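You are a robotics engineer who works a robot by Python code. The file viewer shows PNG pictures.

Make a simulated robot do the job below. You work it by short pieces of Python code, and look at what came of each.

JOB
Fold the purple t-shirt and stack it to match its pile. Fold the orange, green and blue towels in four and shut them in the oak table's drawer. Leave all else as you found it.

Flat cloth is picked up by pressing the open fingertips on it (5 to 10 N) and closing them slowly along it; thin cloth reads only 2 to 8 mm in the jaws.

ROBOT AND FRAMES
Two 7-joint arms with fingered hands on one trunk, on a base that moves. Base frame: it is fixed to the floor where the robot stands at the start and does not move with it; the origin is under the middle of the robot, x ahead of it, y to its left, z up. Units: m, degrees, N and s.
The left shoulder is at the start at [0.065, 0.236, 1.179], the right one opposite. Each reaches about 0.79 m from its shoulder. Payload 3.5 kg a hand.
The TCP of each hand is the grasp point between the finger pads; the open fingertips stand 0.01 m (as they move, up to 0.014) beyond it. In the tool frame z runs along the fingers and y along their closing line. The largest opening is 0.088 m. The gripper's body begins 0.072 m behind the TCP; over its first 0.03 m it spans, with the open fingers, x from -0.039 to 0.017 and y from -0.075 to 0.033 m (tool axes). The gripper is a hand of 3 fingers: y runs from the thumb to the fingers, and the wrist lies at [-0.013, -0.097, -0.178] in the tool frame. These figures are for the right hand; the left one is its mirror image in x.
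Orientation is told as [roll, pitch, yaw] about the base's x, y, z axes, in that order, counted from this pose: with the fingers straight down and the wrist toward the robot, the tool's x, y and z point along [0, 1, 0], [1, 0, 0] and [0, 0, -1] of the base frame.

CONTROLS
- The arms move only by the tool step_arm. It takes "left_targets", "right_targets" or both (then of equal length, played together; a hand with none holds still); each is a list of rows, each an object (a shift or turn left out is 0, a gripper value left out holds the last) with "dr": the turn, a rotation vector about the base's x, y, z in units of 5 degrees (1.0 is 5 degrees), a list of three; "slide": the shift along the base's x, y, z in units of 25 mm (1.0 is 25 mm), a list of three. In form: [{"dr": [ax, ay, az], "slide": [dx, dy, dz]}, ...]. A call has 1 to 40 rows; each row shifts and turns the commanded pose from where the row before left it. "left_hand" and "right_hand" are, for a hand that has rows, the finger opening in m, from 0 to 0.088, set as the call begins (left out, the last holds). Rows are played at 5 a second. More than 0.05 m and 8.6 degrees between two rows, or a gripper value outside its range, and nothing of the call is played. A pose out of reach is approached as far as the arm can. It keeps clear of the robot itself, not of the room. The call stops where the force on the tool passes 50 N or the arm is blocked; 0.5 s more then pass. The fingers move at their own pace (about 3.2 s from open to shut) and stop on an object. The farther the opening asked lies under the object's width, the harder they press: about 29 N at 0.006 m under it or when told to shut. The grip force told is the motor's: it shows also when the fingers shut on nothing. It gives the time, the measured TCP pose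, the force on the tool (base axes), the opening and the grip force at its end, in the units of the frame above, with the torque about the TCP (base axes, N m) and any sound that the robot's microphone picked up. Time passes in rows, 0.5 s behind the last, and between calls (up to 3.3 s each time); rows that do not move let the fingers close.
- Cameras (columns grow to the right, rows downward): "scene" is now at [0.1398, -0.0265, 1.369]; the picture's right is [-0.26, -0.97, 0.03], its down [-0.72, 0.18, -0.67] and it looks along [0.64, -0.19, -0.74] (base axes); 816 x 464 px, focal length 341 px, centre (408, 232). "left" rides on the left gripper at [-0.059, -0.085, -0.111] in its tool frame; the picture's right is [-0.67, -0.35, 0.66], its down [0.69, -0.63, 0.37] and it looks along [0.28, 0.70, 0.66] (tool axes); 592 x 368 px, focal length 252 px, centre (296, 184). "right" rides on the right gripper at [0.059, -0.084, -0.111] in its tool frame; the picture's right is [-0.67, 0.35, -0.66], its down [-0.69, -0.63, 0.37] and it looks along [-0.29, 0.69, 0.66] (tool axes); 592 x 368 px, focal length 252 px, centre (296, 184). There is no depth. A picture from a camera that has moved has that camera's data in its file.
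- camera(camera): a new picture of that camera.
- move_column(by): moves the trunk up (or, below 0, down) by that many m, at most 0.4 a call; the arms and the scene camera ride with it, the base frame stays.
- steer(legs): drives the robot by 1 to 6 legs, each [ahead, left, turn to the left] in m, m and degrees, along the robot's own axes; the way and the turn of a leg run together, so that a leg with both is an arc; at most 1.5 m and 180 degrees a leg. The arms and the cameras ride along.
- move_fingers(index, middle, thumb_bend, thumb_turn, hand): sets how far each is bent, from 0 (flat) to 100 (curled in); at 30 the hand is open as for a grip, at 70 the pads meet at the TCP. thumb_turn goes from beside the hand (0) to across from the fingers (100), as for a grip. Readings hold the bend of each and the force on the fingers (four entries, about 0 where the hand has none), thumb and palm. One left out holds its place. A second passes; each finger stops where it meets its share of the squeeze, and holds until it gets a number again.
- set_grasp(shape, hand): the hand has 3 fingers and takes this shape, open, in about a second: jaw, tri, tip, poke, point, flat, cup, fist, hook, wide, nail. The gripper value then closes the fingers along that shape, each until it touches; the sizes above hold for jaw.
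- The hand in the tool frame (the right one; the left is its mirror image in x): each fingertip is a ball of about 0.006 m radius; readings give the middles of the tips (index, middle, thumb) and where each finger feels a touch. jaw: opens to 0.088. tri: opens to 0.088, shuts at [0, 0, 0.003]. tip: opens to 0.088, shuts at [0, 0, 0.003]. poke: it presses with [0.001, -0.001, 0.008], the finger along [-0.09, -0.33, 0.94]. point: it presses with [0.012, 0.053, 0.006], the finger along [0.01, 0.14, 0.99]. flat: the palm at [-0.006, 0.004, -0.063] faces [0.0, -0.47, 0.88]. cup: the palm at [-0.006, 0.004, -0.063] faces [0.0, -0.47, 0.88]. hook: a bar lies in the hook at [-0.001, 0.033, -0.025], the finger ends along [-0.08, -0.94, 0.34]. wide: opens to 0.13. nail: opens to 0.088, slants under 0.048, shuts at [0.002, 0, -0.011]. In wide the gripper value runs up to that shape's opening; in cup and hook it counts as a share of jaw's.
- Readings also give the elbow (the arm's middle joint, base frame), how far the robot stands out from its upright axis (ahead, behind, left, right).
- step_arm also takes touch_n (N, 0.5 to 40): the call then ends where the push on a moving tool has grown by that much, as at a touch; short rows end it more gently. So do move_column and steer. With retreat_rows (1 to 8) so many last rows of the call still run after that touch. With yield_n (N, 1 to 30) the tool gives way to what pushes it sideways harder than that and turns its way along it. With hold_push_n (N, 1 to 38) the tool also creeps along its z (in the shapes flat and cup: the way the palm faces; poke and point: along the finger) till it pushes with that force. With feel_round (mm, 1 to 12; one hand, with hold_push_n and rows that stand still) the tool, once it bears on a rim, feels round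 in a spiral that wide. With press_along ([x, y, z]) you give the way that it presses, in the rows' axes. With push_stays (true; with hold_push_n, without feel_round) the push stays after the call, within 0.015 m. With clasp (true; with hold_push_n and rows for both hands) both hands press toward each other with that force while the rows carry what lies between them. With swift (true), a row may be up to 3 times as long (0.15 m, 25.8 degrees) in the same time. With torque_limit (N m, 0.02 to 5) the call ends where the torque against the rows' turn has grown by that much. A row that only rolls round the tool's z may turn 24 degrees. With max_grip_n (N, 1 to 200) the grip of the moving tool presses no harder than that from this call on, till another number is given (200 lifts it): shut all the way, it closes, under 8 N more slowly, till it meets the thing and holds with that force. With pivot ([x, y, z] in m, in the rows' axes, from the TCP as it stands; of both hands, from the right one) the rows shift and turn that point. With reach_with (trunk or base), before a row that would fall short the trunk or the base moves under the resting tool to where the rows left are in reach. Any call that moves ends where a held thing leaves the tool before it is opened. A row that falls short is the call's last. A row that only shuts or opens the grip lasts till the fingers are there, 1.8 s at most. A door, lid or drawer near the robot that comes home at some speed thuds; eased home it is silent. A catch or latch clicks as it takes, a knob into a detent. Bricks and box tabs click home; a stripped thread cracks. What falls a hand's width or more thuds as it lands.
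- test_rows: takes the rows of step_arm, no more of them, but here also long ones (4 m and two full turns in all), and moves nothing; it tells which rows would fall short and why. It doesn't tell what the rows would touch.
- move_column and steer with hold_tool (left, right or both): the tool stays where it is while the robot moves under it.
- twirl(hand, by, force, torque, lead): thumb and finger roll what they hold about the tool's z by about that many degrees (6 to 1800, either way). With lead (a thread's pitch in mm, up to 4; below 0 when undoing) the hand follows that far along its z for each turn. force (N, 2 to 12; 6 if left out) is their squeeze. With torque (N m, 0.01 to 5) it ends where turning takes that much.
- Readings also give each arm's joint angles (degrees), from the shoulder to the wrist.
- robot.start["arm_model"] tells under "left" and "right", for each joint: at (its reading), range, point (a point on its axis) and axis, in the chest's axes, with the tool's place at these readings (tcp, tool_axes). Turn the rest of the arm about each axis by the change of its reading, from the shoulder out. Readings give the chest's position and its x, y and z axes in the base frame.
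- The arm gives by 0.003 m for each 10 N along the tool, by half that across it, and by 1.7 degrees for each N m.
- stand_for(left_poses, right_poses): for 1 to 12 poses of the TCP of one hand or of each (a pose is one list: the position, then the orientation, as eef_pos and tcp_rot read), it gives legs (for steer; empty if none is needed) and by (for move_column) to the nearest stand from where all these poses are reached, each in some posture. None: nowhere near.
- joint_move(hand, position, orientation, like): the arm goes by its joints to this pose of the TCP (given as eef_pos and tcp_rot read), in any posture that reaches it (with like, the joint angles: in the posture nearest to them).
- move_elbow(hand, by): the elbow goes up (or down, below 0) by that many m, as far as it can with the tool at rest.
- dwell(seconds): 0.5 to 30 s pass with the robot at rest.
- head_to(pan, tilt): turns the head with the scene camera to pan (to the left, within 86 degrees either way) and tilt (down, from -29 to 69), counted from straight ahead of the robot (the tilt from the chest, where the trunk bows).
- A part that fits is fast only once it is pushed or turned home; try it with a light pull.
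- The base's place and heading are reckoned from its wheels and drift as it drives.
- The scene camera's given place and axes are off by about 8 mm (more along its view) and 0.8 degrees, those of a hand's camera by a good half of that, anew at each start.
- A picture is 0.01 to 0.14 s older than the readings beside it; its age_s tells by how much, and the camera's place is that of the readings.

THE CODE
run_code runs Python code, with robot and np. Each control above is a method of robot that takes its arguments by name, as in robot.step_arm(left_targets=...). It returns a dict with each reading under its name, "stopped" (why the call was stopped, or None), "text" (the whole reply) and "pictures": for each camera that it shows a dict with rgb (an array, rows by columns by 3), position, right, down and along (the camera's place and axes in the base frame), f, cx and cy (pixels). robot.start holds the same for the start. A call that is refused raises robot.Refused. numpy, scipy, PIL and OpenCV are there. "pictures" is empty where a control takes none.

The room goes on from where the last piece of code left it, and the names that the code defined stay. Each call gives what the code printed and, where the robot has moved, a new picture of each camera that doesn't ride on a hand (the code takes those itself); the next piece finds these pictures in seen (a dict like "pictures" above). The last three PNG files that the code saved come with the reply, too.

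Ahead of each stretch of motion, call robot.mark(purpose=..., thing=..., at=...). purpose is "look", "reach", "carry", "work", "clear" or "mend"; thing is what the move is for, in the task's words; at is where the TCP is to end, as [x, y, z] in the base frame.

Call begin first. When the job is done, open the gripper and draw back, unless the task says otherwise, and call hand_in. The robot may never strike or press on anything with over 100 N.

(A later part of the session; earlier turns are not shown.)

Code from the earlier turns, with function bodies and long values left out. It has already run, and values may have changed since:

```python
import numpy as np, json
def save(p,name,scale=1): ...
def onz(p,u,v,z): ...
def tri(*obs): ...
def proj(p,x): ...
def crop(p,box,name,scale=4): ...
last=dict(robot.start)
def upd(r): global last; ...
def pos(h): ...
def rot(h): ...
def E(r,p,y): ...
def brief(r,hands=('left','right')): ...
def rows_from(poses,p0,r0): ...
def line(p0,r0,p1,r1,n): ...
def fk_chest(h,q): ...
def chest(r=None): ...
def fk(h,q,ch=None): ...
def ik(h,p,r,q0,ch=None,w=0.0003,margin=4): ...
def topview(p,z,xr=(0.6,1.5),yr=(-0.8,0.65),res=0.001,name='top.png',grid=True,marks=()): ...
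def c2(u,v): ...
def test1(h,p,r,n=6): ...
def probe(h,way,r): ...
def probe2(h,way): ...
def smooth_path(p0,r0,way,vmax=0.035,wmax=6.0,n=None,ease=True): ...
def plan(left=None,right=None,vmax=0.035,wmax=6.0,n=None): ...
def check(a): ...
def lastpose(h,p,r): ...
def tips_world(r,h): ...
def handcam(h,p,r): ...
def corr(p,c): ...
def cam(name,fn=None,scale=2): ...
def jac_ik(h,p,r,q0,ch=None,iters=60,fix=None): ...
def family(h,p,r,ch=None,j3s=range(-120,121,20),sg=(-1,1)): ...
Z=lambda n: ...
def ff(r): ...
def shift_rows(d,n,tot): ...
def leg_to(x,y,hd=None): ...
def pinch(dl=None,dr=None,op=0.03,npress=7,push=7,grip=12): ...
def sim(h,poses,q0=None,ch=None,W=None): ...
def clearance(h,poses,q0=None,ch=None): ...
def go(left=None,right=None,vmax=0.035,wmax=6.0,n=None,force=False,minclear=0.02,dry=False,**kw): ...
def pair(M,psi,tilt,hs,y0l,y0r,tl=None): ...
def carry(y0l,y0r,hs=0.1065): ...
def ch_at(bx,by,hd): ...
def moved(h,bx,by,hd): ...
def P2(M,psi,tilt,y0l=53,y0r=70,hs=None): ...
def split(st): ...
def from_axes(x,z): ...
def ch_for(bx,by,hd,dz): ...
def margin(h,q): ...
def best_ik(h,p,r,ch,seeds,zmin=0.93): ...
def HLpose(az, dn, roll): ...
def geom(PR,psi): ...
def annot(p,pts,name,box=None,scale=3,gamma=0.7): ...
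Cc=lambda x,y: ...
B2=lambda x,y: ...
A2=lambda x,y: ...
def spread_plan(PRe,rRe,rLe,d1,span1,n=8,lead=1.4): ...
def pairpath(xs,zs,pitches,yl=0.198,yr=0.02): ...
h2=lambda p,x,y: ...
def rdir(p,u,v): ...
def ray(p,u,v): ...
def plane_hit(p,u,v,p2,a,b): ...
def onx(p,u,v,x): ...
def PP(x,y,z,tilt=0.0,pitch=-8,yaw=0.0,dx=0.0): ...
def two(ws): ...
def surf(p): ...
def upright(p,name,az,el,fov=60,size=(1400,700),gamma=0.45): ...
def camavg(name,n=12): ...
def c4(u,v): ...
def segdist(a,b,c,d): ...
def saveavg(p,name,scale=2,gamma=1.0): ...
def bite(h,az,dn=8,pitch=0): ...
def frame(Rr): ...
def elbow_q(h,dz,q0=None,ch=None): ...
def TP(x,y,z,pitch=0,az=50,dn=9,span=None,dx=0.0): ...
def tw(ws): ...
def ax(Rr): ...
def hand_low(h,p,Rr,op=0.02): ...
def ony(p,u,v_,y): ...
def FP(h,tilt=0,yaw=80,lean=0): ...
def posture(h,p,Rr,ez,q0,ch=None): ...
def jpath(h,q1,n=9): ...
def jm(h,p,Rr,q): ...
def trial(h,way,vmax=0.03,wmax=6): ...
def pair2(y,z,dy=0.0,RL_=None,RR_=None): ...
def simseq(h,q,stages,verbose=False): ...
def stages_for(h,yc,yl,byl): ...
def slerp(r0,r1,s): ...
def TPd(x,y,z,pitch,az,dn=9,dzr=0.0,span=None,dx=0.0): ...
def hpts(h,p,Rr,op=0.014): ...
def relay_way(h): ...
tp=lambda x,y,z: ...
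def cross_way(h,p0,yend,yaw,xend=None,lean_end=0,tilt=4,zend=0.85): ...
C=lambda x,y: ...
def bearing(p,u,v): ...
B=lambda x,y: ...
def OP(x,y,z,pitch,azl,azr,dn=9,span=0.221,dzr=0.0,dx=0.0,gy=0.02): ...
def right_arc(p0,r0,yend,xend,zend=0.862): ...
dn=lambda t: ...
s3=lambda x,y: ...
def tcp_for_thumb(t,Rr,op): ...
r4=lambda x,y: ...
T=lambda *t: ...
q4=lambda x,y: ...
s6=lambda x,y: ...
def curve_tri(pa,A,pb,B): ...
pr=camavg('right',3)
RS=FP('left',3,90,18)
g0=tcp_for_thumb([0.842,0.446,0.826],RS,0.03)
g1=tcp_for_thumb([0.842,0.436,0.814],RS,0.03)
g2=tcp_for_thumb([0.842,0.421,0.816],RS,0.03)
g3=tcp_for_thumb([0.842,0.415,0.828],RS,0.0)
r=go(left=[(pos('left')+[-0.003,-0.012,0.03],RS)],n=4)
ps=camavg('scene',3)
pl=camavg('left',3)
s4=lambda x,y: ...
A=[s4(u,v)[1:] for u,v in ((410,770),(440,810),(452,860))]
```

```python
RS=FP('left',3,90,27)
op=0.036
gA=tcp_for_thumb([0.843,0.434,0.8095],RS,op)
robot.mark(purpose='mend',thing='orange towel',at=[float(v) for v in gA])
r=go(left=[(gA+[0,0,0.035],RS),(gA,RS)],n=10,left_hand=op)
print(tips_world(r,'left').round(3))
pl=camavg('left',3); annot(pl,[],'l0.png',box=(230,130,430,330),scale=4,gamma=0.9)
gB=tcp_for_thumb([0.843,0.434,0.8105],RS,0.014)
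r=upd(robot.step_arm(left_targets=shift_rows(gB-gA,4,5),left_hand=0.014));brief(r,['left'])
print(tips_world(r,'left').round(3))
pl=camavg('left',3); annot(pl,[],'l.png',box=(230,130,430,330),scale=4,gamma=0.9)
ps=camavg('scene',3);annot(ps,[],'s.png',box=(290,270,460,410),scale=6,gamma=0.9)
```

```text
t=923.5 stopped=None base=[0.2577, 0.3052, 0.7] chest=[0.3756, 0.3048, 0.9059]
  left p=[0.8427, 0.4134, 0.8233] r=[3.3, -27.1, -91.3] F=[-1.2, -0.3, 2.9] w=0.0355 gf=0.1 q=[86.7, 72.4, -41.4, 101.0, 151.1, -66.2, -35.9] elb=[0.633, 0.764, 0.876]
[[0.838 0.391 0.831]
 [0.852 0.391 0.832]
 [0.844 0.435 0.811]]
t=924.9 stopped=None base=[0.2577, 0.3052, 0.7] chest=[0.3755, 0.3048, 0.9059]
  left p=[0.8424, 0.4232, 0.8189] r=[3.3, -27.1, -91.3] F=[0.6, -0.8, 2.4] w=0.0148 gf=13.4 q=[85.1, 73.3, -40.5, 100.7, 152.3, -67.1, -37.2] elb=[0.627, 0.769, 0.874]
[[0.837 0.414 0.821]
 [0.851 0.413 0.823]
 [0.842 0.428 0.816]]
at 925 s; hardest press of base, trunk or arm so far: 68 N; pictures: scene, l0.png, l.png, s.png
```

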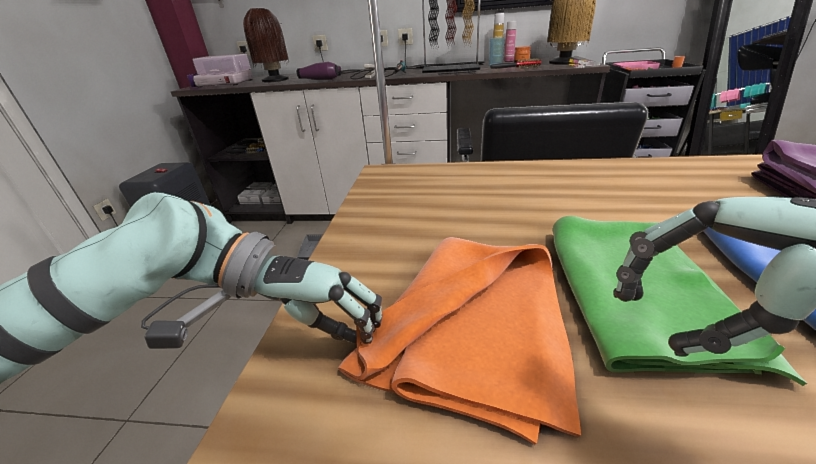

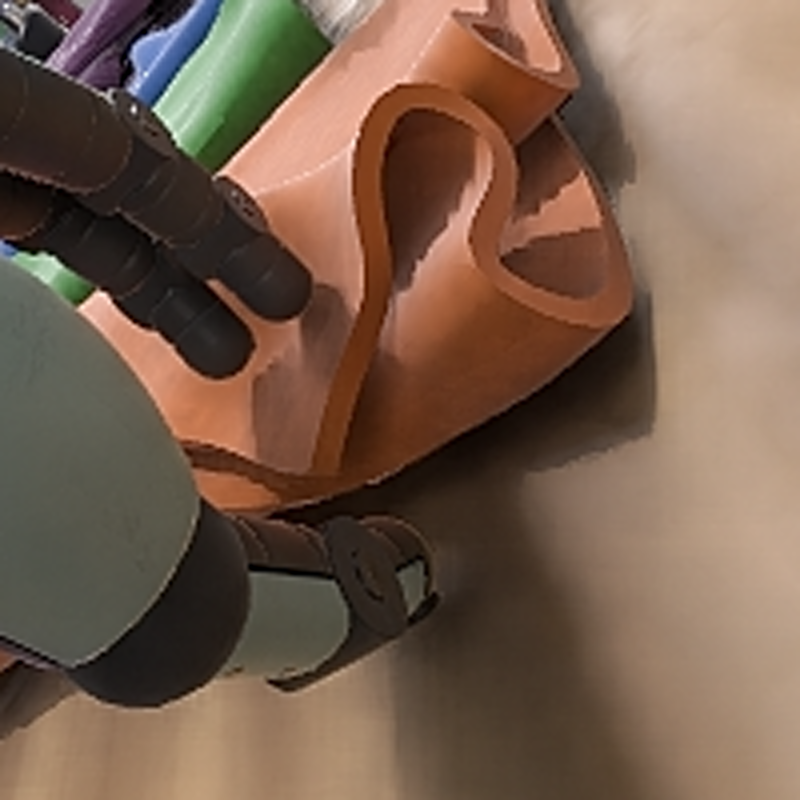

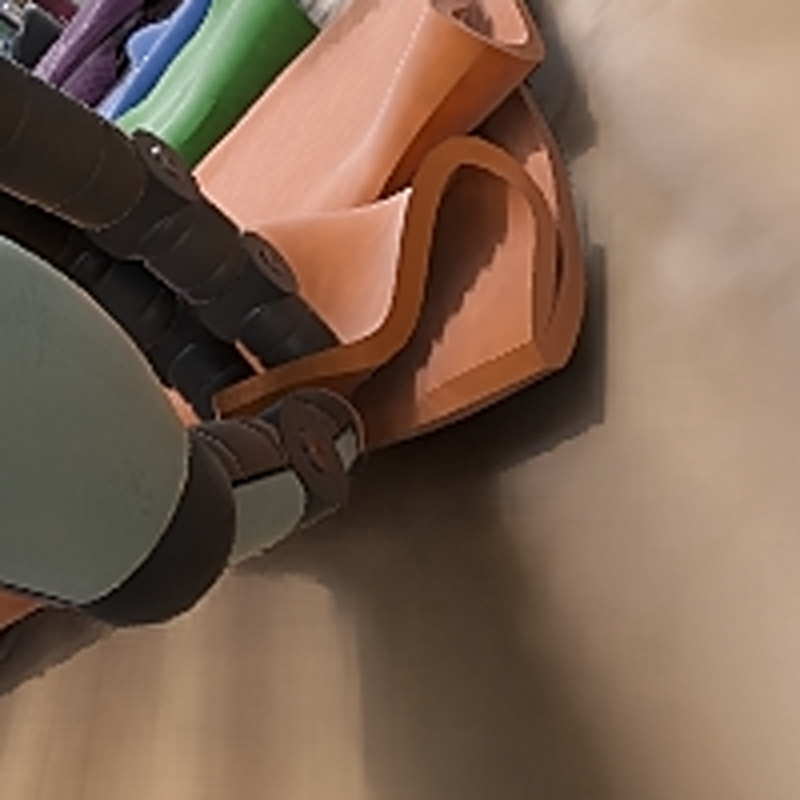

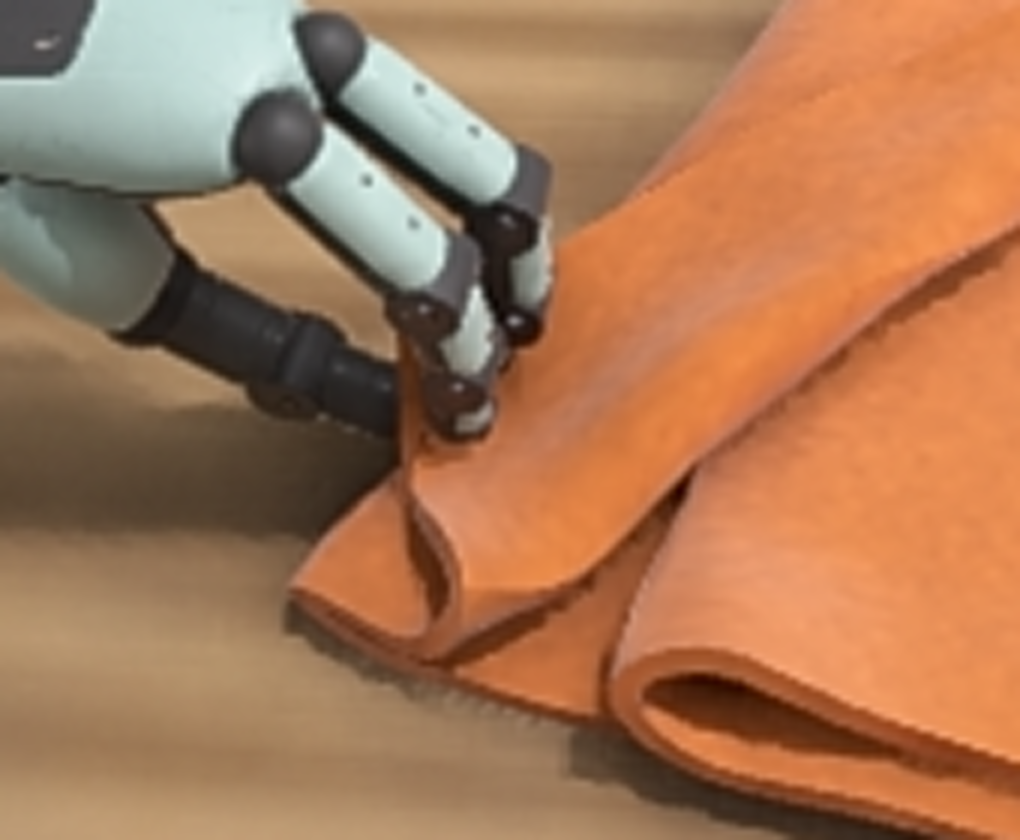

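```python
p0=pos('left')
r=upd(robot.step_arm(left_targets=shift_rows([0,0,0.003],2,3),left_hand=0,max_grip_n=15));brief(r,['left'])
RS2=FP('left',3,92,15)
r=go(left=[(p0+[0,-0.008,0.03],RS),(p0+[-0.004,-0.03,0.06],RS2)],vmax=0.012,wmax=4)
pl=camavg('left',3); saveavg(pl,'l.png')
ps=camavg('scene',3);annot(ps,[],'s.png',box=(270,150,650,464),scale=4,gamma=0.9)
```

```text
t=926.0 stopped=None base=[0.2577, 0.3052, 0.7] chest=[0.3756, 0.3048, 0.9059]
  left p=[0.8426, 0.4233, 0.822] r=[3.3, -27.0, -91.3] F=[-0.5, -1.5, 3.0] w=0.0074 gf=15.1 q=[85.5, 73.4, -40.4, 100.6, 152.5, -67.4, -36.8] elb=[0.6279, 0.768, 0.875]
t=928.0 stopped=None base=[0.2577, 0.3052, 0.7] chest=[0.3756, 0.3043, 0.9059]
  left p=[0.8393, 0.3929, 0.8792] r=[3.4, -15.0, -93.0] F=[0.9, 0.3, -0.6] w=0.0074 gf=14.5 q=[105.2, 69.1, -48.4, 97.5, 148.4, -79.2, -18.0] elb=[0.663, 0.732, 0.928]
at 928 s; hardest press of base, trunk or arm so far: 68 N; pictures: scene, l.png, s.png
```

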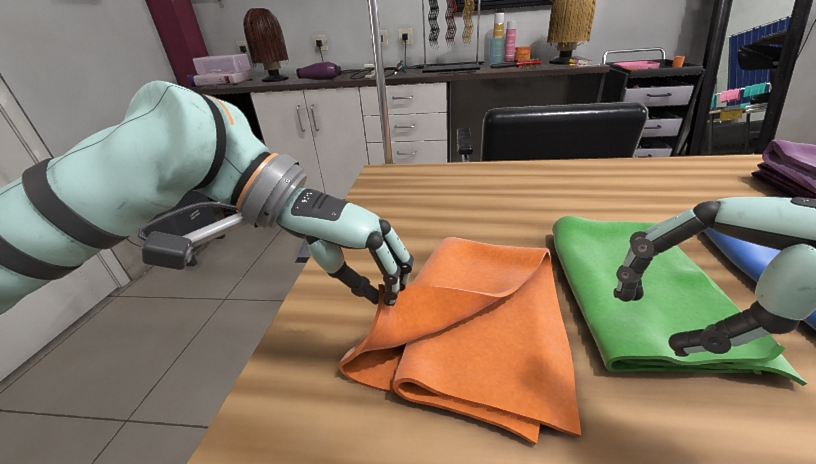

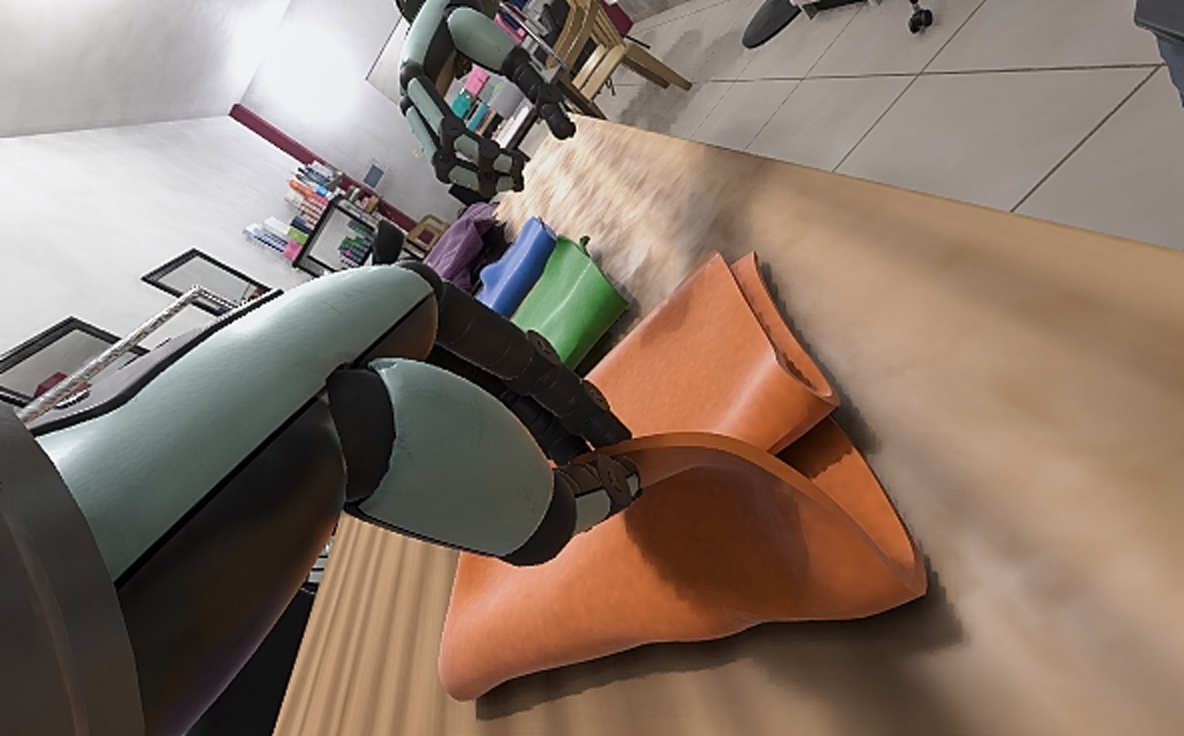

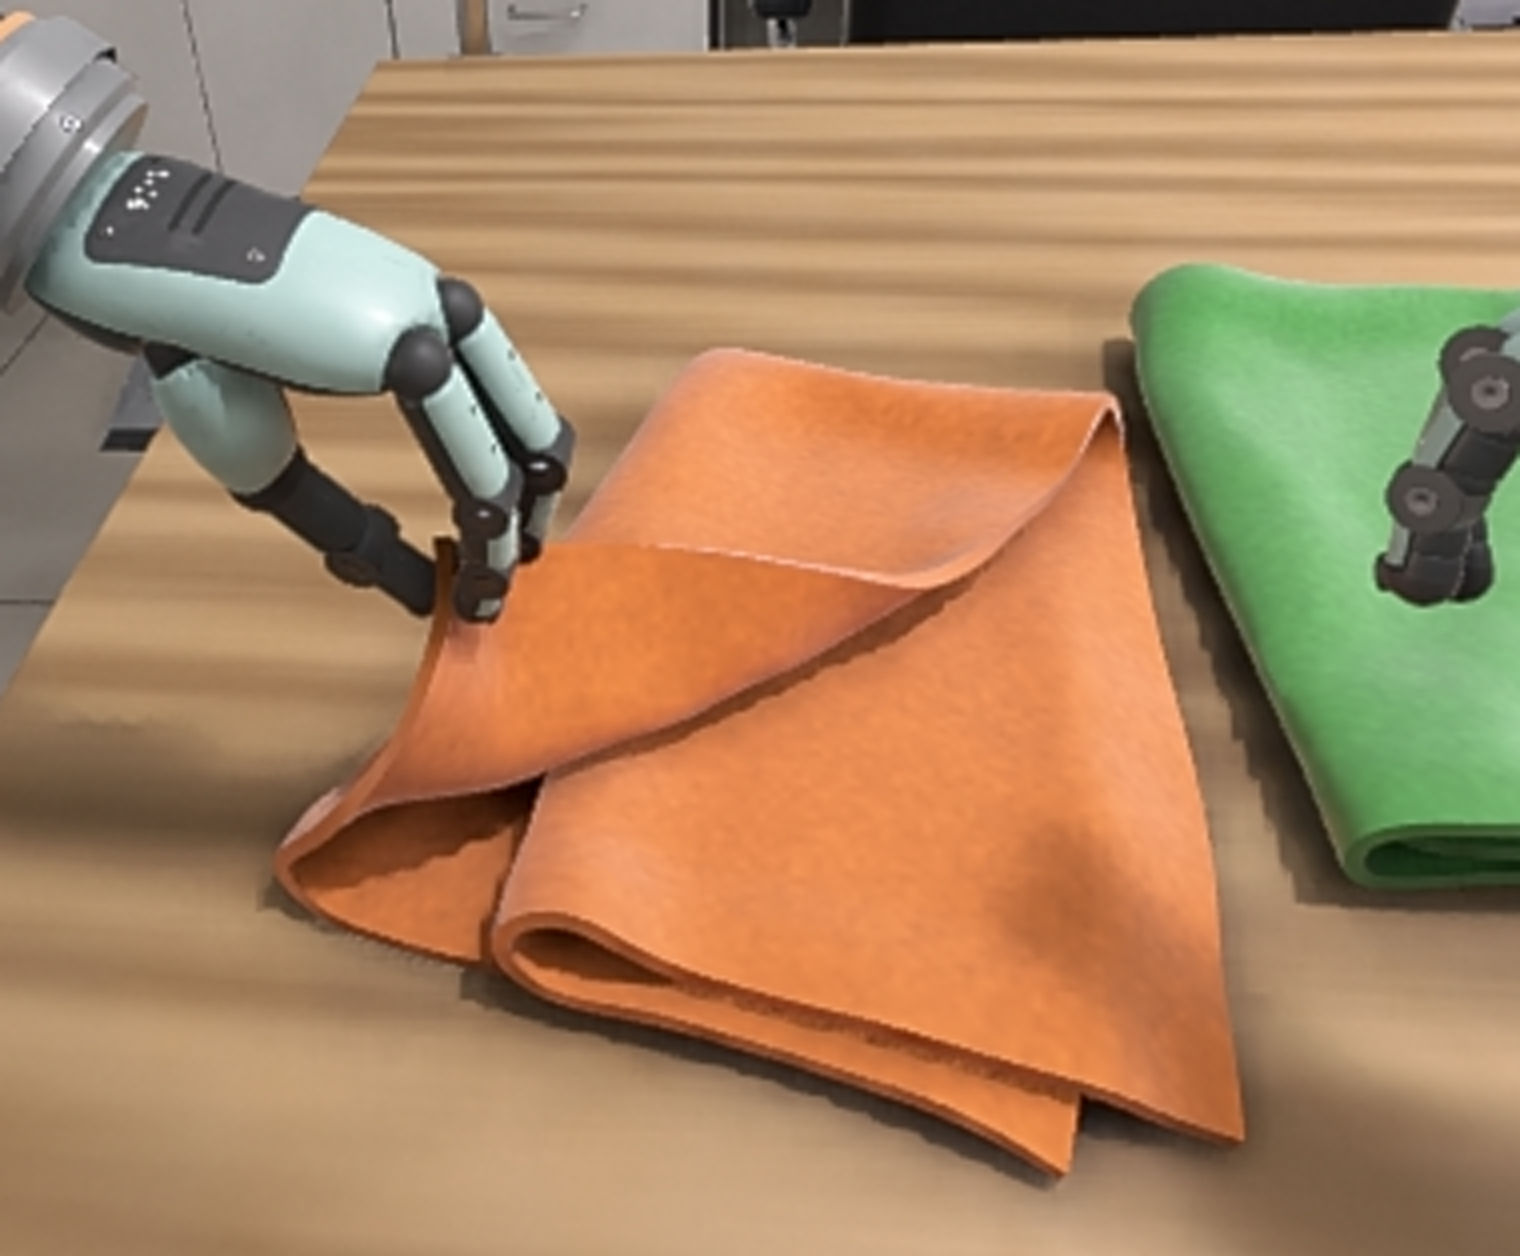

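```python
RF=FP('left',0,112,-8)
w=[(np.array([0.822,0.348,0.892]),slerp(rot('left'),RF,0.35)),(np.array([0.802,0.302,0.872]),slerp(rot('left'),RF,0.7)),(np.array([0.79,0.268,0.838]),RF)]
robot.mark(purpose='work',thing='orange towel',at=[float(v) for v in w[-1][0]])
r=go(left=w,vmax=0.012,wmax=4)
pl=camavg('left',3); saveavg(pl,'l.png')
pr=camavg('right',3); saveavg(pr,'r.png')
ps=camavg('scene',3);annot(ps,[],'s.png',box=(270,150,650,464),scale=4,gamma=0.9)
```

```text
t=932.1 stopped=None base=[0.2577, 0.3053, 0.7] chest=[0.3755, 0.3041, 0.9064]
  left p=[0.7895, 0.2678, 0.8376] r=[0.0, 7.9, -111.9] F=[-1.8, 0.9, 0.0] w=0.0074 gf=14.8 q=[122.9, 42.8, -64.6, 89.4, 144.9, -94.9, -7.6] elb=[0.725, 0.592, 0.963]
at 932 s; hardest press of base, trunk or arm so far: 68 N; pictures: scene, l.png, r.png, s.png
```

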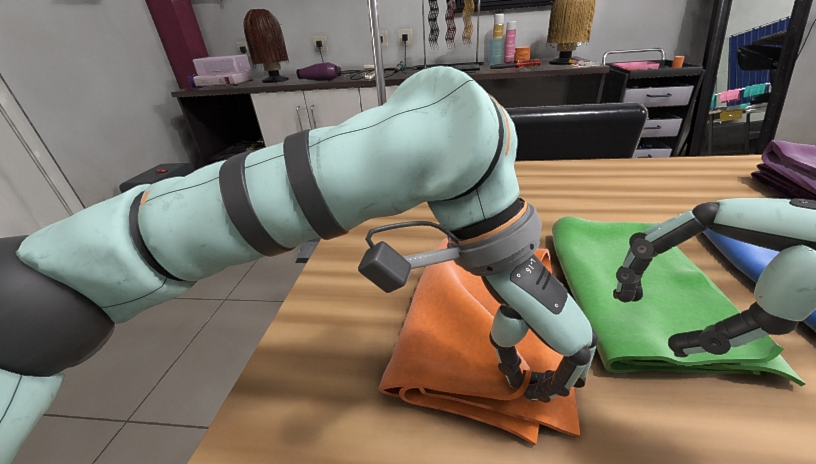

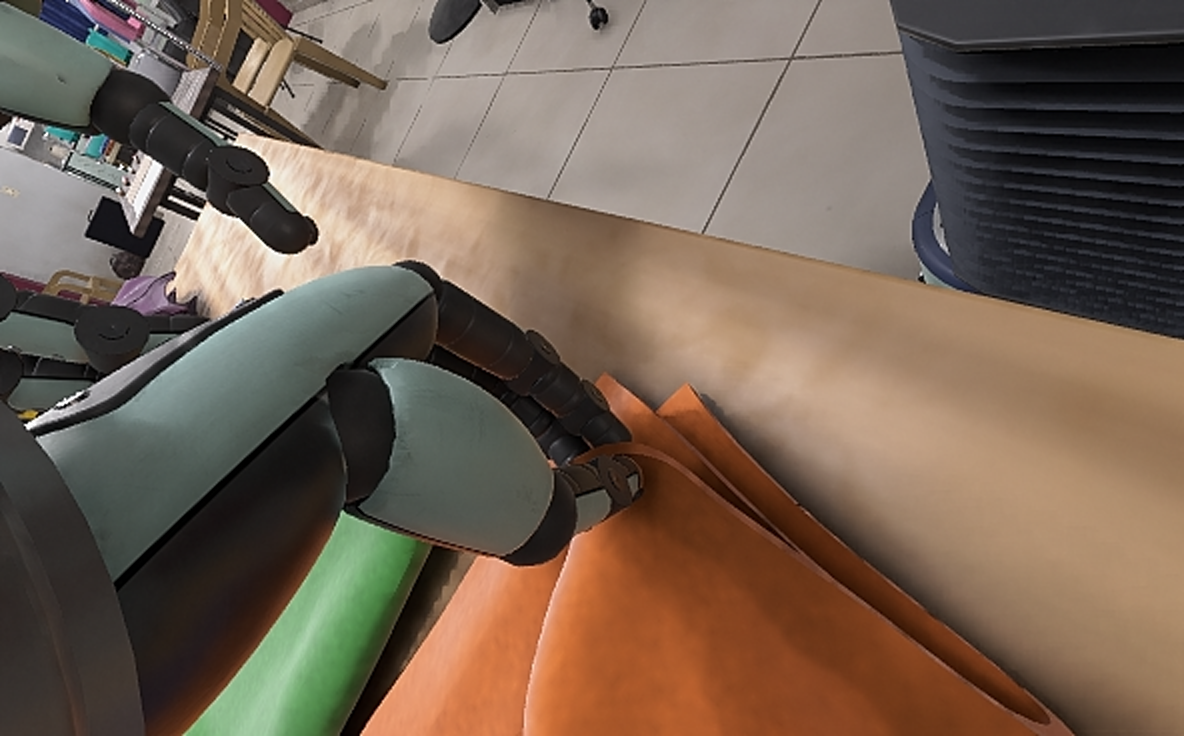

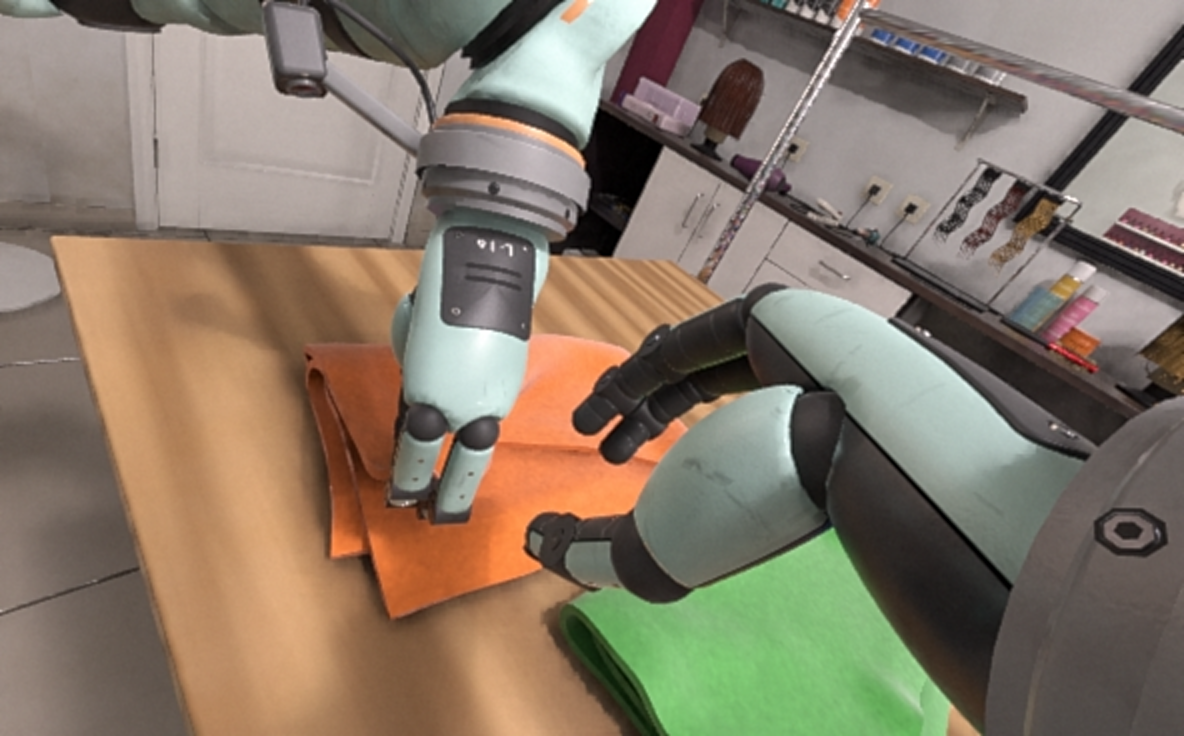

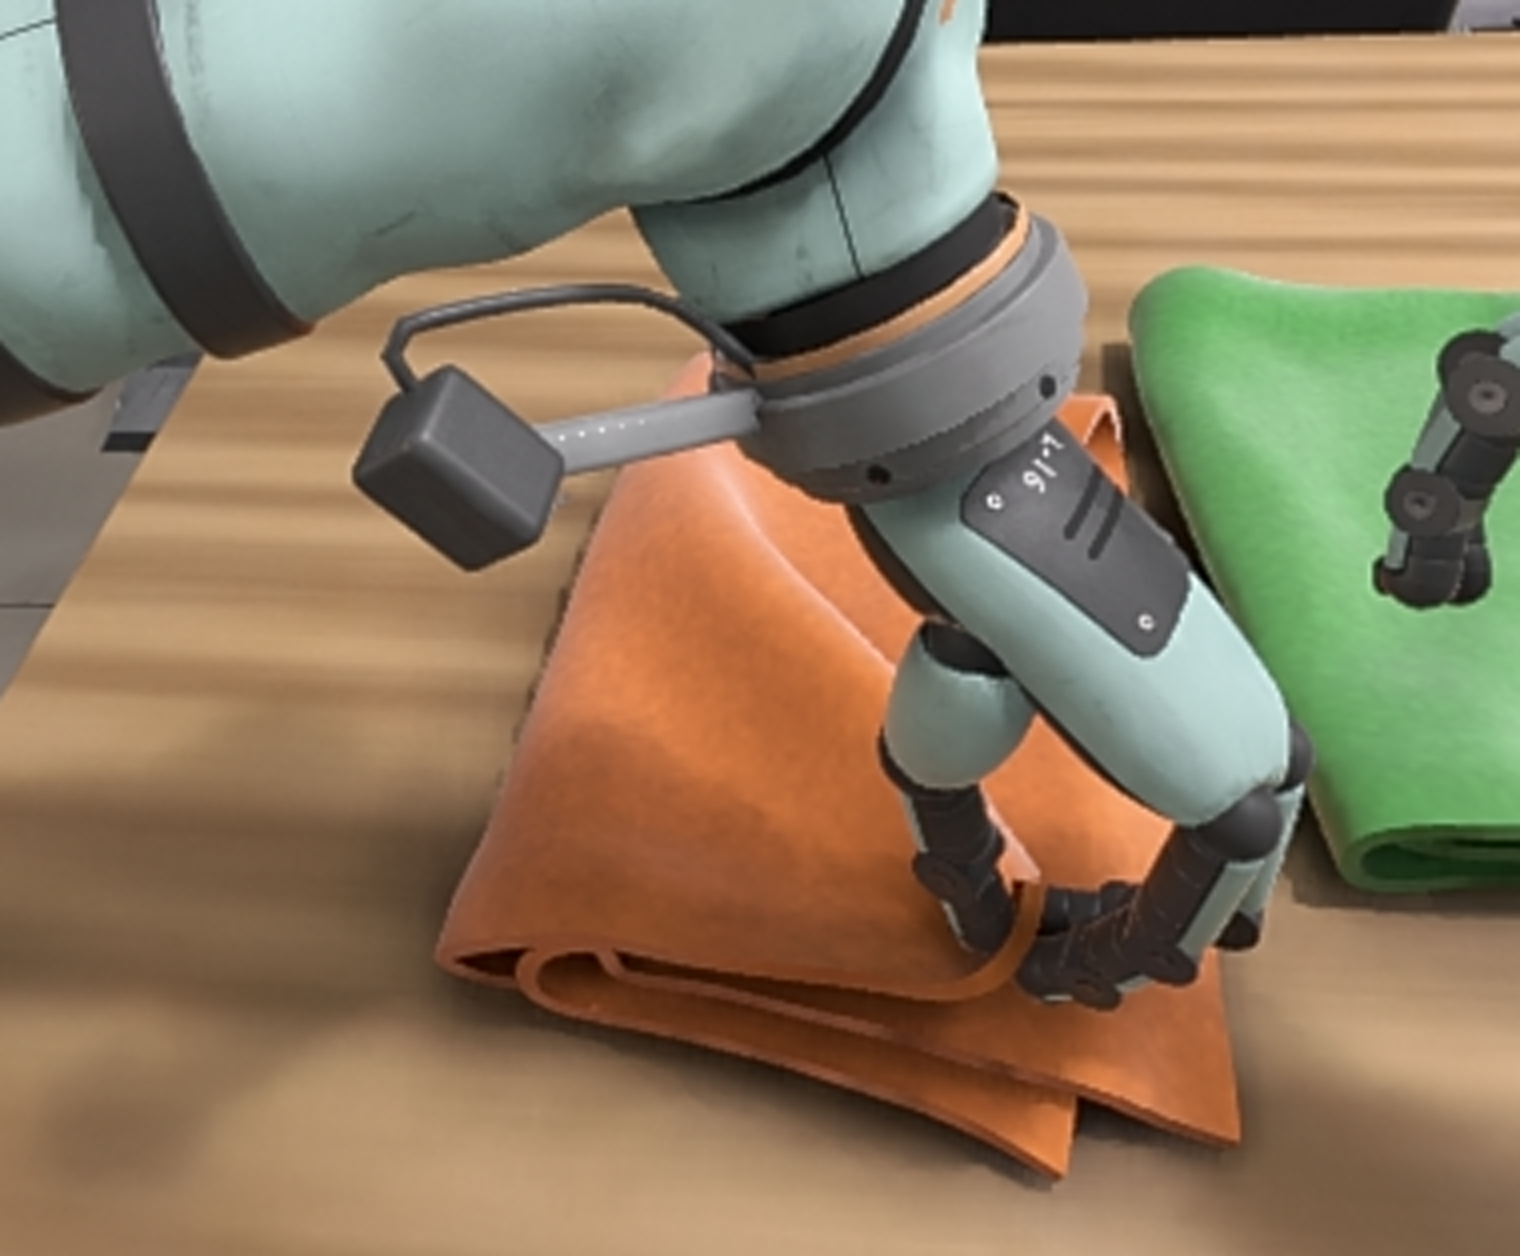

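```python
pL=pos('left');rL=rot('left');pR=pos('right');rR=rot('right')
l1=pL+[-0.006,-0.02,0.001]
RL2=FP('left',5,75,0);RR2=E(10,0,0)*FP('right',10,15)
wl=[(l1+[-0.006,-0.02,0.03],rL),(np.array([0.78,0.30,0.93]),slerp(rL,RL2,0.5)),(np.array([0.78,0.46,0.95]),RL2)]
rowsL=rows_from(smooth_path(pL,rL,[(l1,rL)],0.01,3,4),pL,rL)+rows_from(smooth_path(l1,rL,wl,0.025,5,13),l1,rL)
rowsR=rows_from(smooth_path(pR,rR,[(np.array([0.785,0.08,0.935]),slerp(rR,RR2,0.5)),(np.array([0.78,-0.02,0.93]),RR2)],0.025,5,17),pR,rR)
assert check(dict(left_targets=rowsL,right_targets=rowsR))
robot.mark(purpose='clear',thing='orange towel',at=[float(v) for v in wl[-1][0]])
r=upd(robot.step_arm(left_targets=rowsL,right_targets=rowsR,left_hand=0.03));brief(r)
ps=camavg('scene',3);annot(ps,[],'s.png',box=(300,170,680,464),scale=4,gamma=0.9)
pl=camavg('left',3); saveavg(pl,'l.png')
topview(ps,0.815,(0.7,1.15),(-0.05,0.5),0.0006,'top.png')
```

```text
t=936.0 stopped=None base=[0.2577, 0.3052, 0.7] chest=[0.375, 0.3044, 0.9059]
  left p=[0.7798, 0.4602, 0.9499] r=[4.4, -1.1, -74.8] F=[-1.5, -0.1, -0.6] w=0.0307 gf=0.0 q=[127.0, 86.0, -59.4, 109.7, 149.8, -88.2, 10.1] elb=[0.596, 0.77, 1.009]
  right p=[0.7802, -0.0196, 0.9303] r=[7.7, -12.1, 13.2] F=[-0.3, 1.8, 1.0] w=0.0289 gf=0.1 q=[98.4, 128.3, -47.2, 123.8, 131.0, -58.4, 36.5] elb=[0.401, -0.202, 1.022]
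at 936 s; hardest press of base, trunk or arm so far: 68 N; pictures: scene, s.png, l.png, top.png
```

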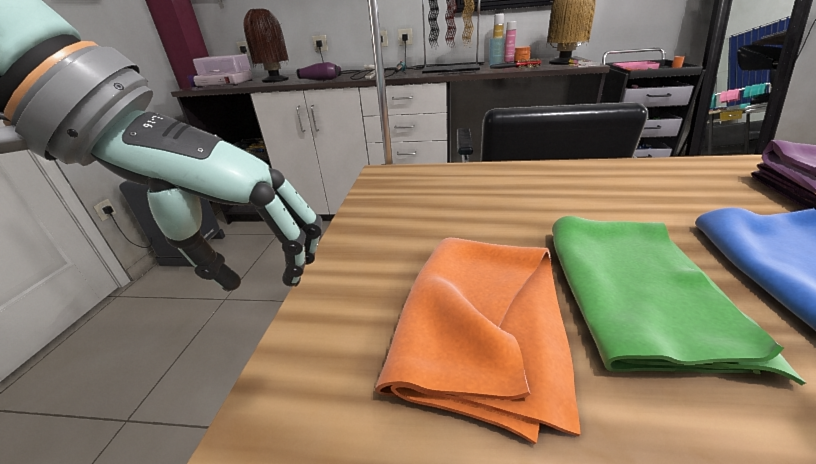

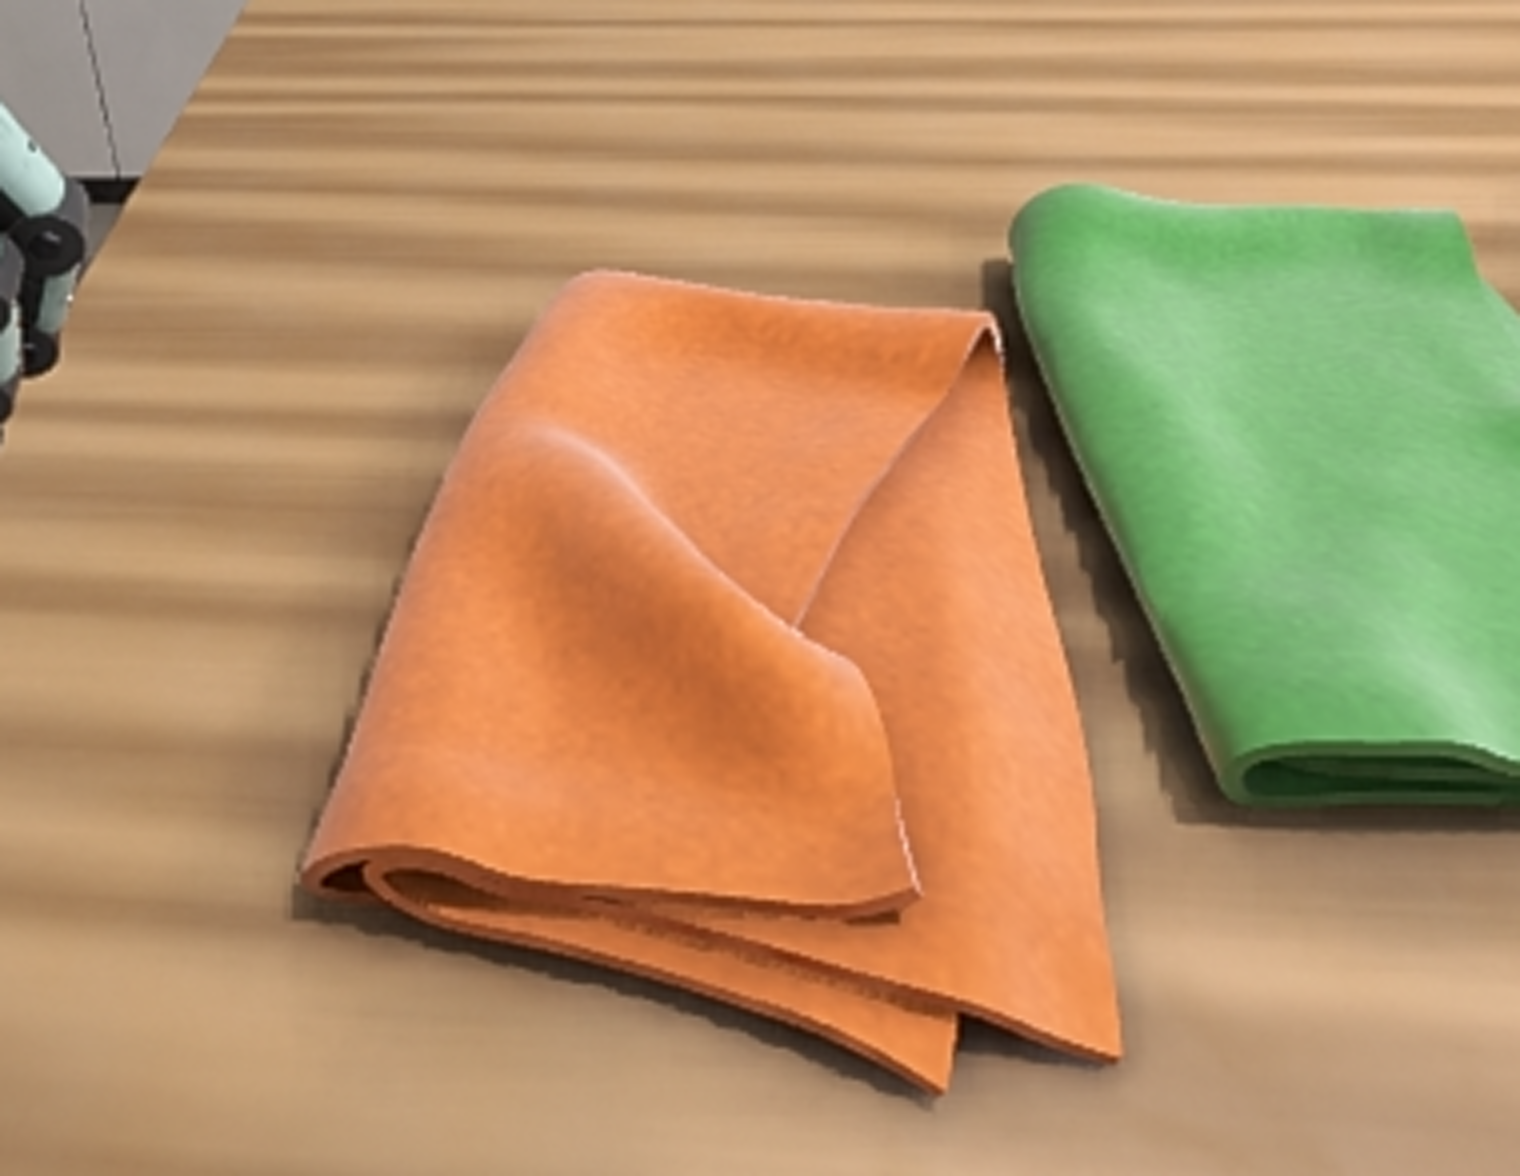

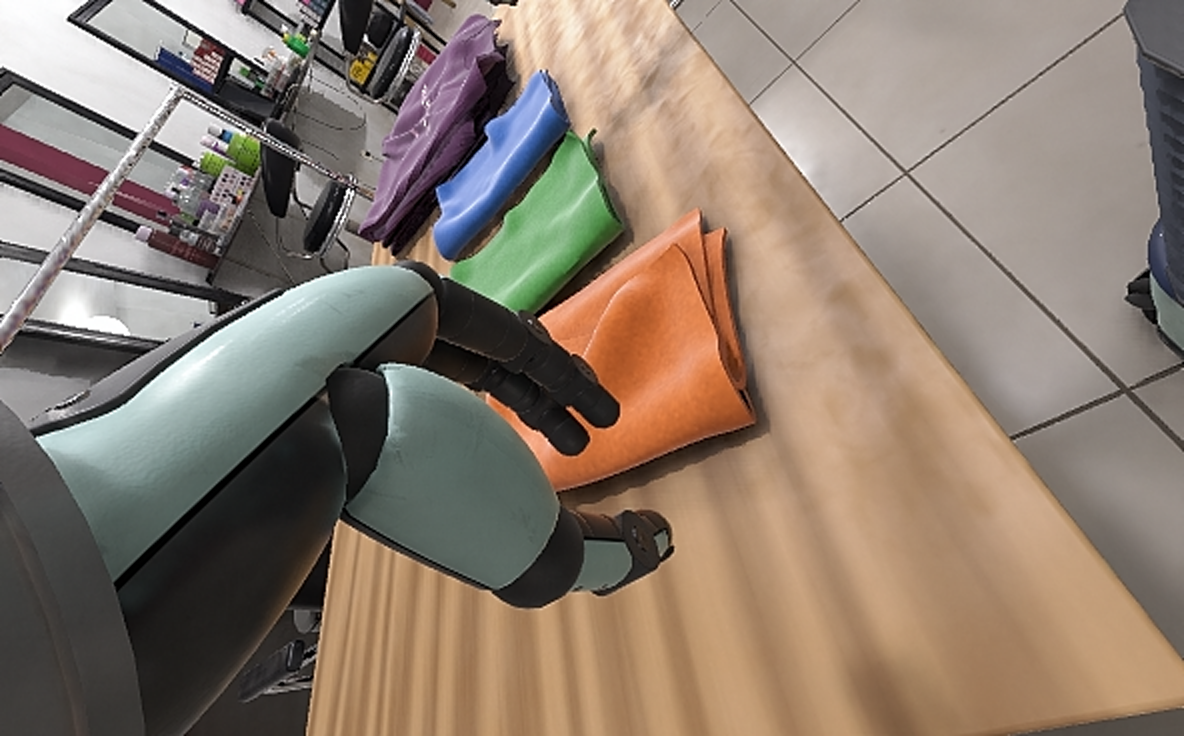

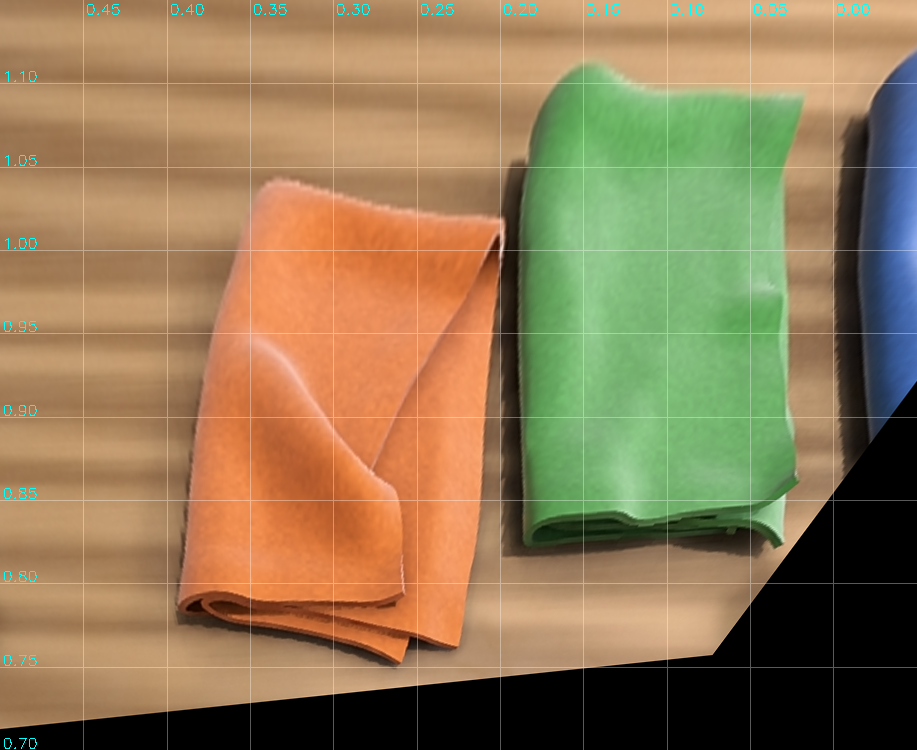

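```python
print(fk('right',np.array(last['right_joint angles']),None)[2][:2].round(3))
for bx,by in ((0.05,0.05),(0.05,-0.02),(0.08,0.05)):
  for tl,yw in ((55,0),(45,0),(70,0)):
    ch=ch_for(bx,by,0,-0.052);sh=np.array([bx-0.2577,by-0.3052,0]);Rh=FP('right',tl,yw)
    H=np.array([0.685,-0.30,0.706])
    way=[(np.array([0.58,-0.30,0.83]),slerp(rot('right'),Rh,0.6)),(H-ax(Rh)[:,2]*0.07,Rh),(H,Rh)]
    pull=[(H-[0.34,0,0],Rh)]
    o=simseq('right',np.array(last['right_joint angles']),[(ch,pos('right')+sh,rot('right'),way),(ch,H,Rh,pull)])
    print(bx,by,tl,[(x[1],float(x[2]),x[3].tolist(),x[4].tolist()) for x in o])
```

```text
[[0.409 0.134 0.889]
 [0.437 0.073 0.899]]
0.05 0.05 55 [(0, 0.1085, [163.0, 147.0, -147.0, 130.0, 20.0, -19.0, 64.0], [0.145, -0.461, 0.845]), (0, 0.0994, [64.0, 107.0, -147.0, 144.0, -63.0, -127.0, 172.0], [0.248, -0.481, 0.946])]
0.05 0.05 45 [(0, 0.0003, [125.0, 95.0, -138.0, 123.0, -16.0, -69.0, 159.0], [0.349, -0.447, 0.974]), (0, 0.0411, [67.0, 115.0, -147.0, 144.0, -69.0, -112.0, 172.0], [0.223, -0.475, 0.977])]
0.05 0.05 70 [(0, 0.022, [74.0, 88.0, -92.0, 114.0, -32.0, -94.0, 171.0], [0.347, -0.458, 0.882]), (0, 0.0037, [-51.0, 68.0, -12.0, 139.0, -90.0, -94.0, 172.0], [0.035, -0.448, 0.901])]
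0.05 -0.02 55 [(0, 0.0228, [-60.0, 140.0, 45.0, 118.0, -2.0, -95.0, 172.0], [0.397, -0.465, 0.957]), (0, 0.1028, [-66.0, 108.0, 14.0, 144.0, -67.0, -118.0, 172.0], [0.234, -0.549, 0.96])]
0.05 -0.02 45 [(0, 0.0155, [-41.0, 144.0, 30.0, 121.0, 5.0, -83.0, 172.0], [0.402, -0.443, 1.003]), (0, 0.0609, [-66.0, 112.0, -4.0, 144.0, -59.0, -122.0, 172.0], [0.25, -0.546, 0.958])]
0.05 -0.02 70 [(0, 0.0282, [-66.0, 141.0, 50.0, 116.0, -7.0, -104.0, 172.0], [0.399, -0.466, 0.94]), (0, 0.0516, [-49.0, 38.0, -12.0, 144.0, -122.0, -63.0, 168.0], [-0.065, -0.415, 0.843])]
0.08 0.05 55 [(0, 0.0145, [118.0, 93.0, -141.0, 126.0, -21.0, -89.0, 172.0], [0.383, -0.448, 0.961]), (0, 0.0334, [-50.0, 93.0, -30.0, 144.0, -70.0, -119.0, 172.0], [0.177, -0.484, 0.939])]
0.08 0.05 45 [(0, 0.0827, [162.0, 147.0, -147.0, 133.0, 29.0, -26.0, 60.0], [0.173, -0.46, 0.847]), (0, 0.0738, [55.0, 108.0, -147.0, 144.0, -67.0, -126.0, 172.0], [0.27, -0.481, 0.949])]
0.08 0.05 70 [(0, 0.0179, [63.0, 91.0, -83.0, 120.0, -35.0, -95.0, 170.0], [0.354, -0.468, 0.879]), (0, 0.008, [-52.0, 72.0, -19.0, 139.0, -87.0, -106.0, 172.0], [0.08, -0.457, 0.912])]
at 936 s; hardest press of base, trunk or arm so far: 68 N; pictures: none, as the robot has not moved
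```

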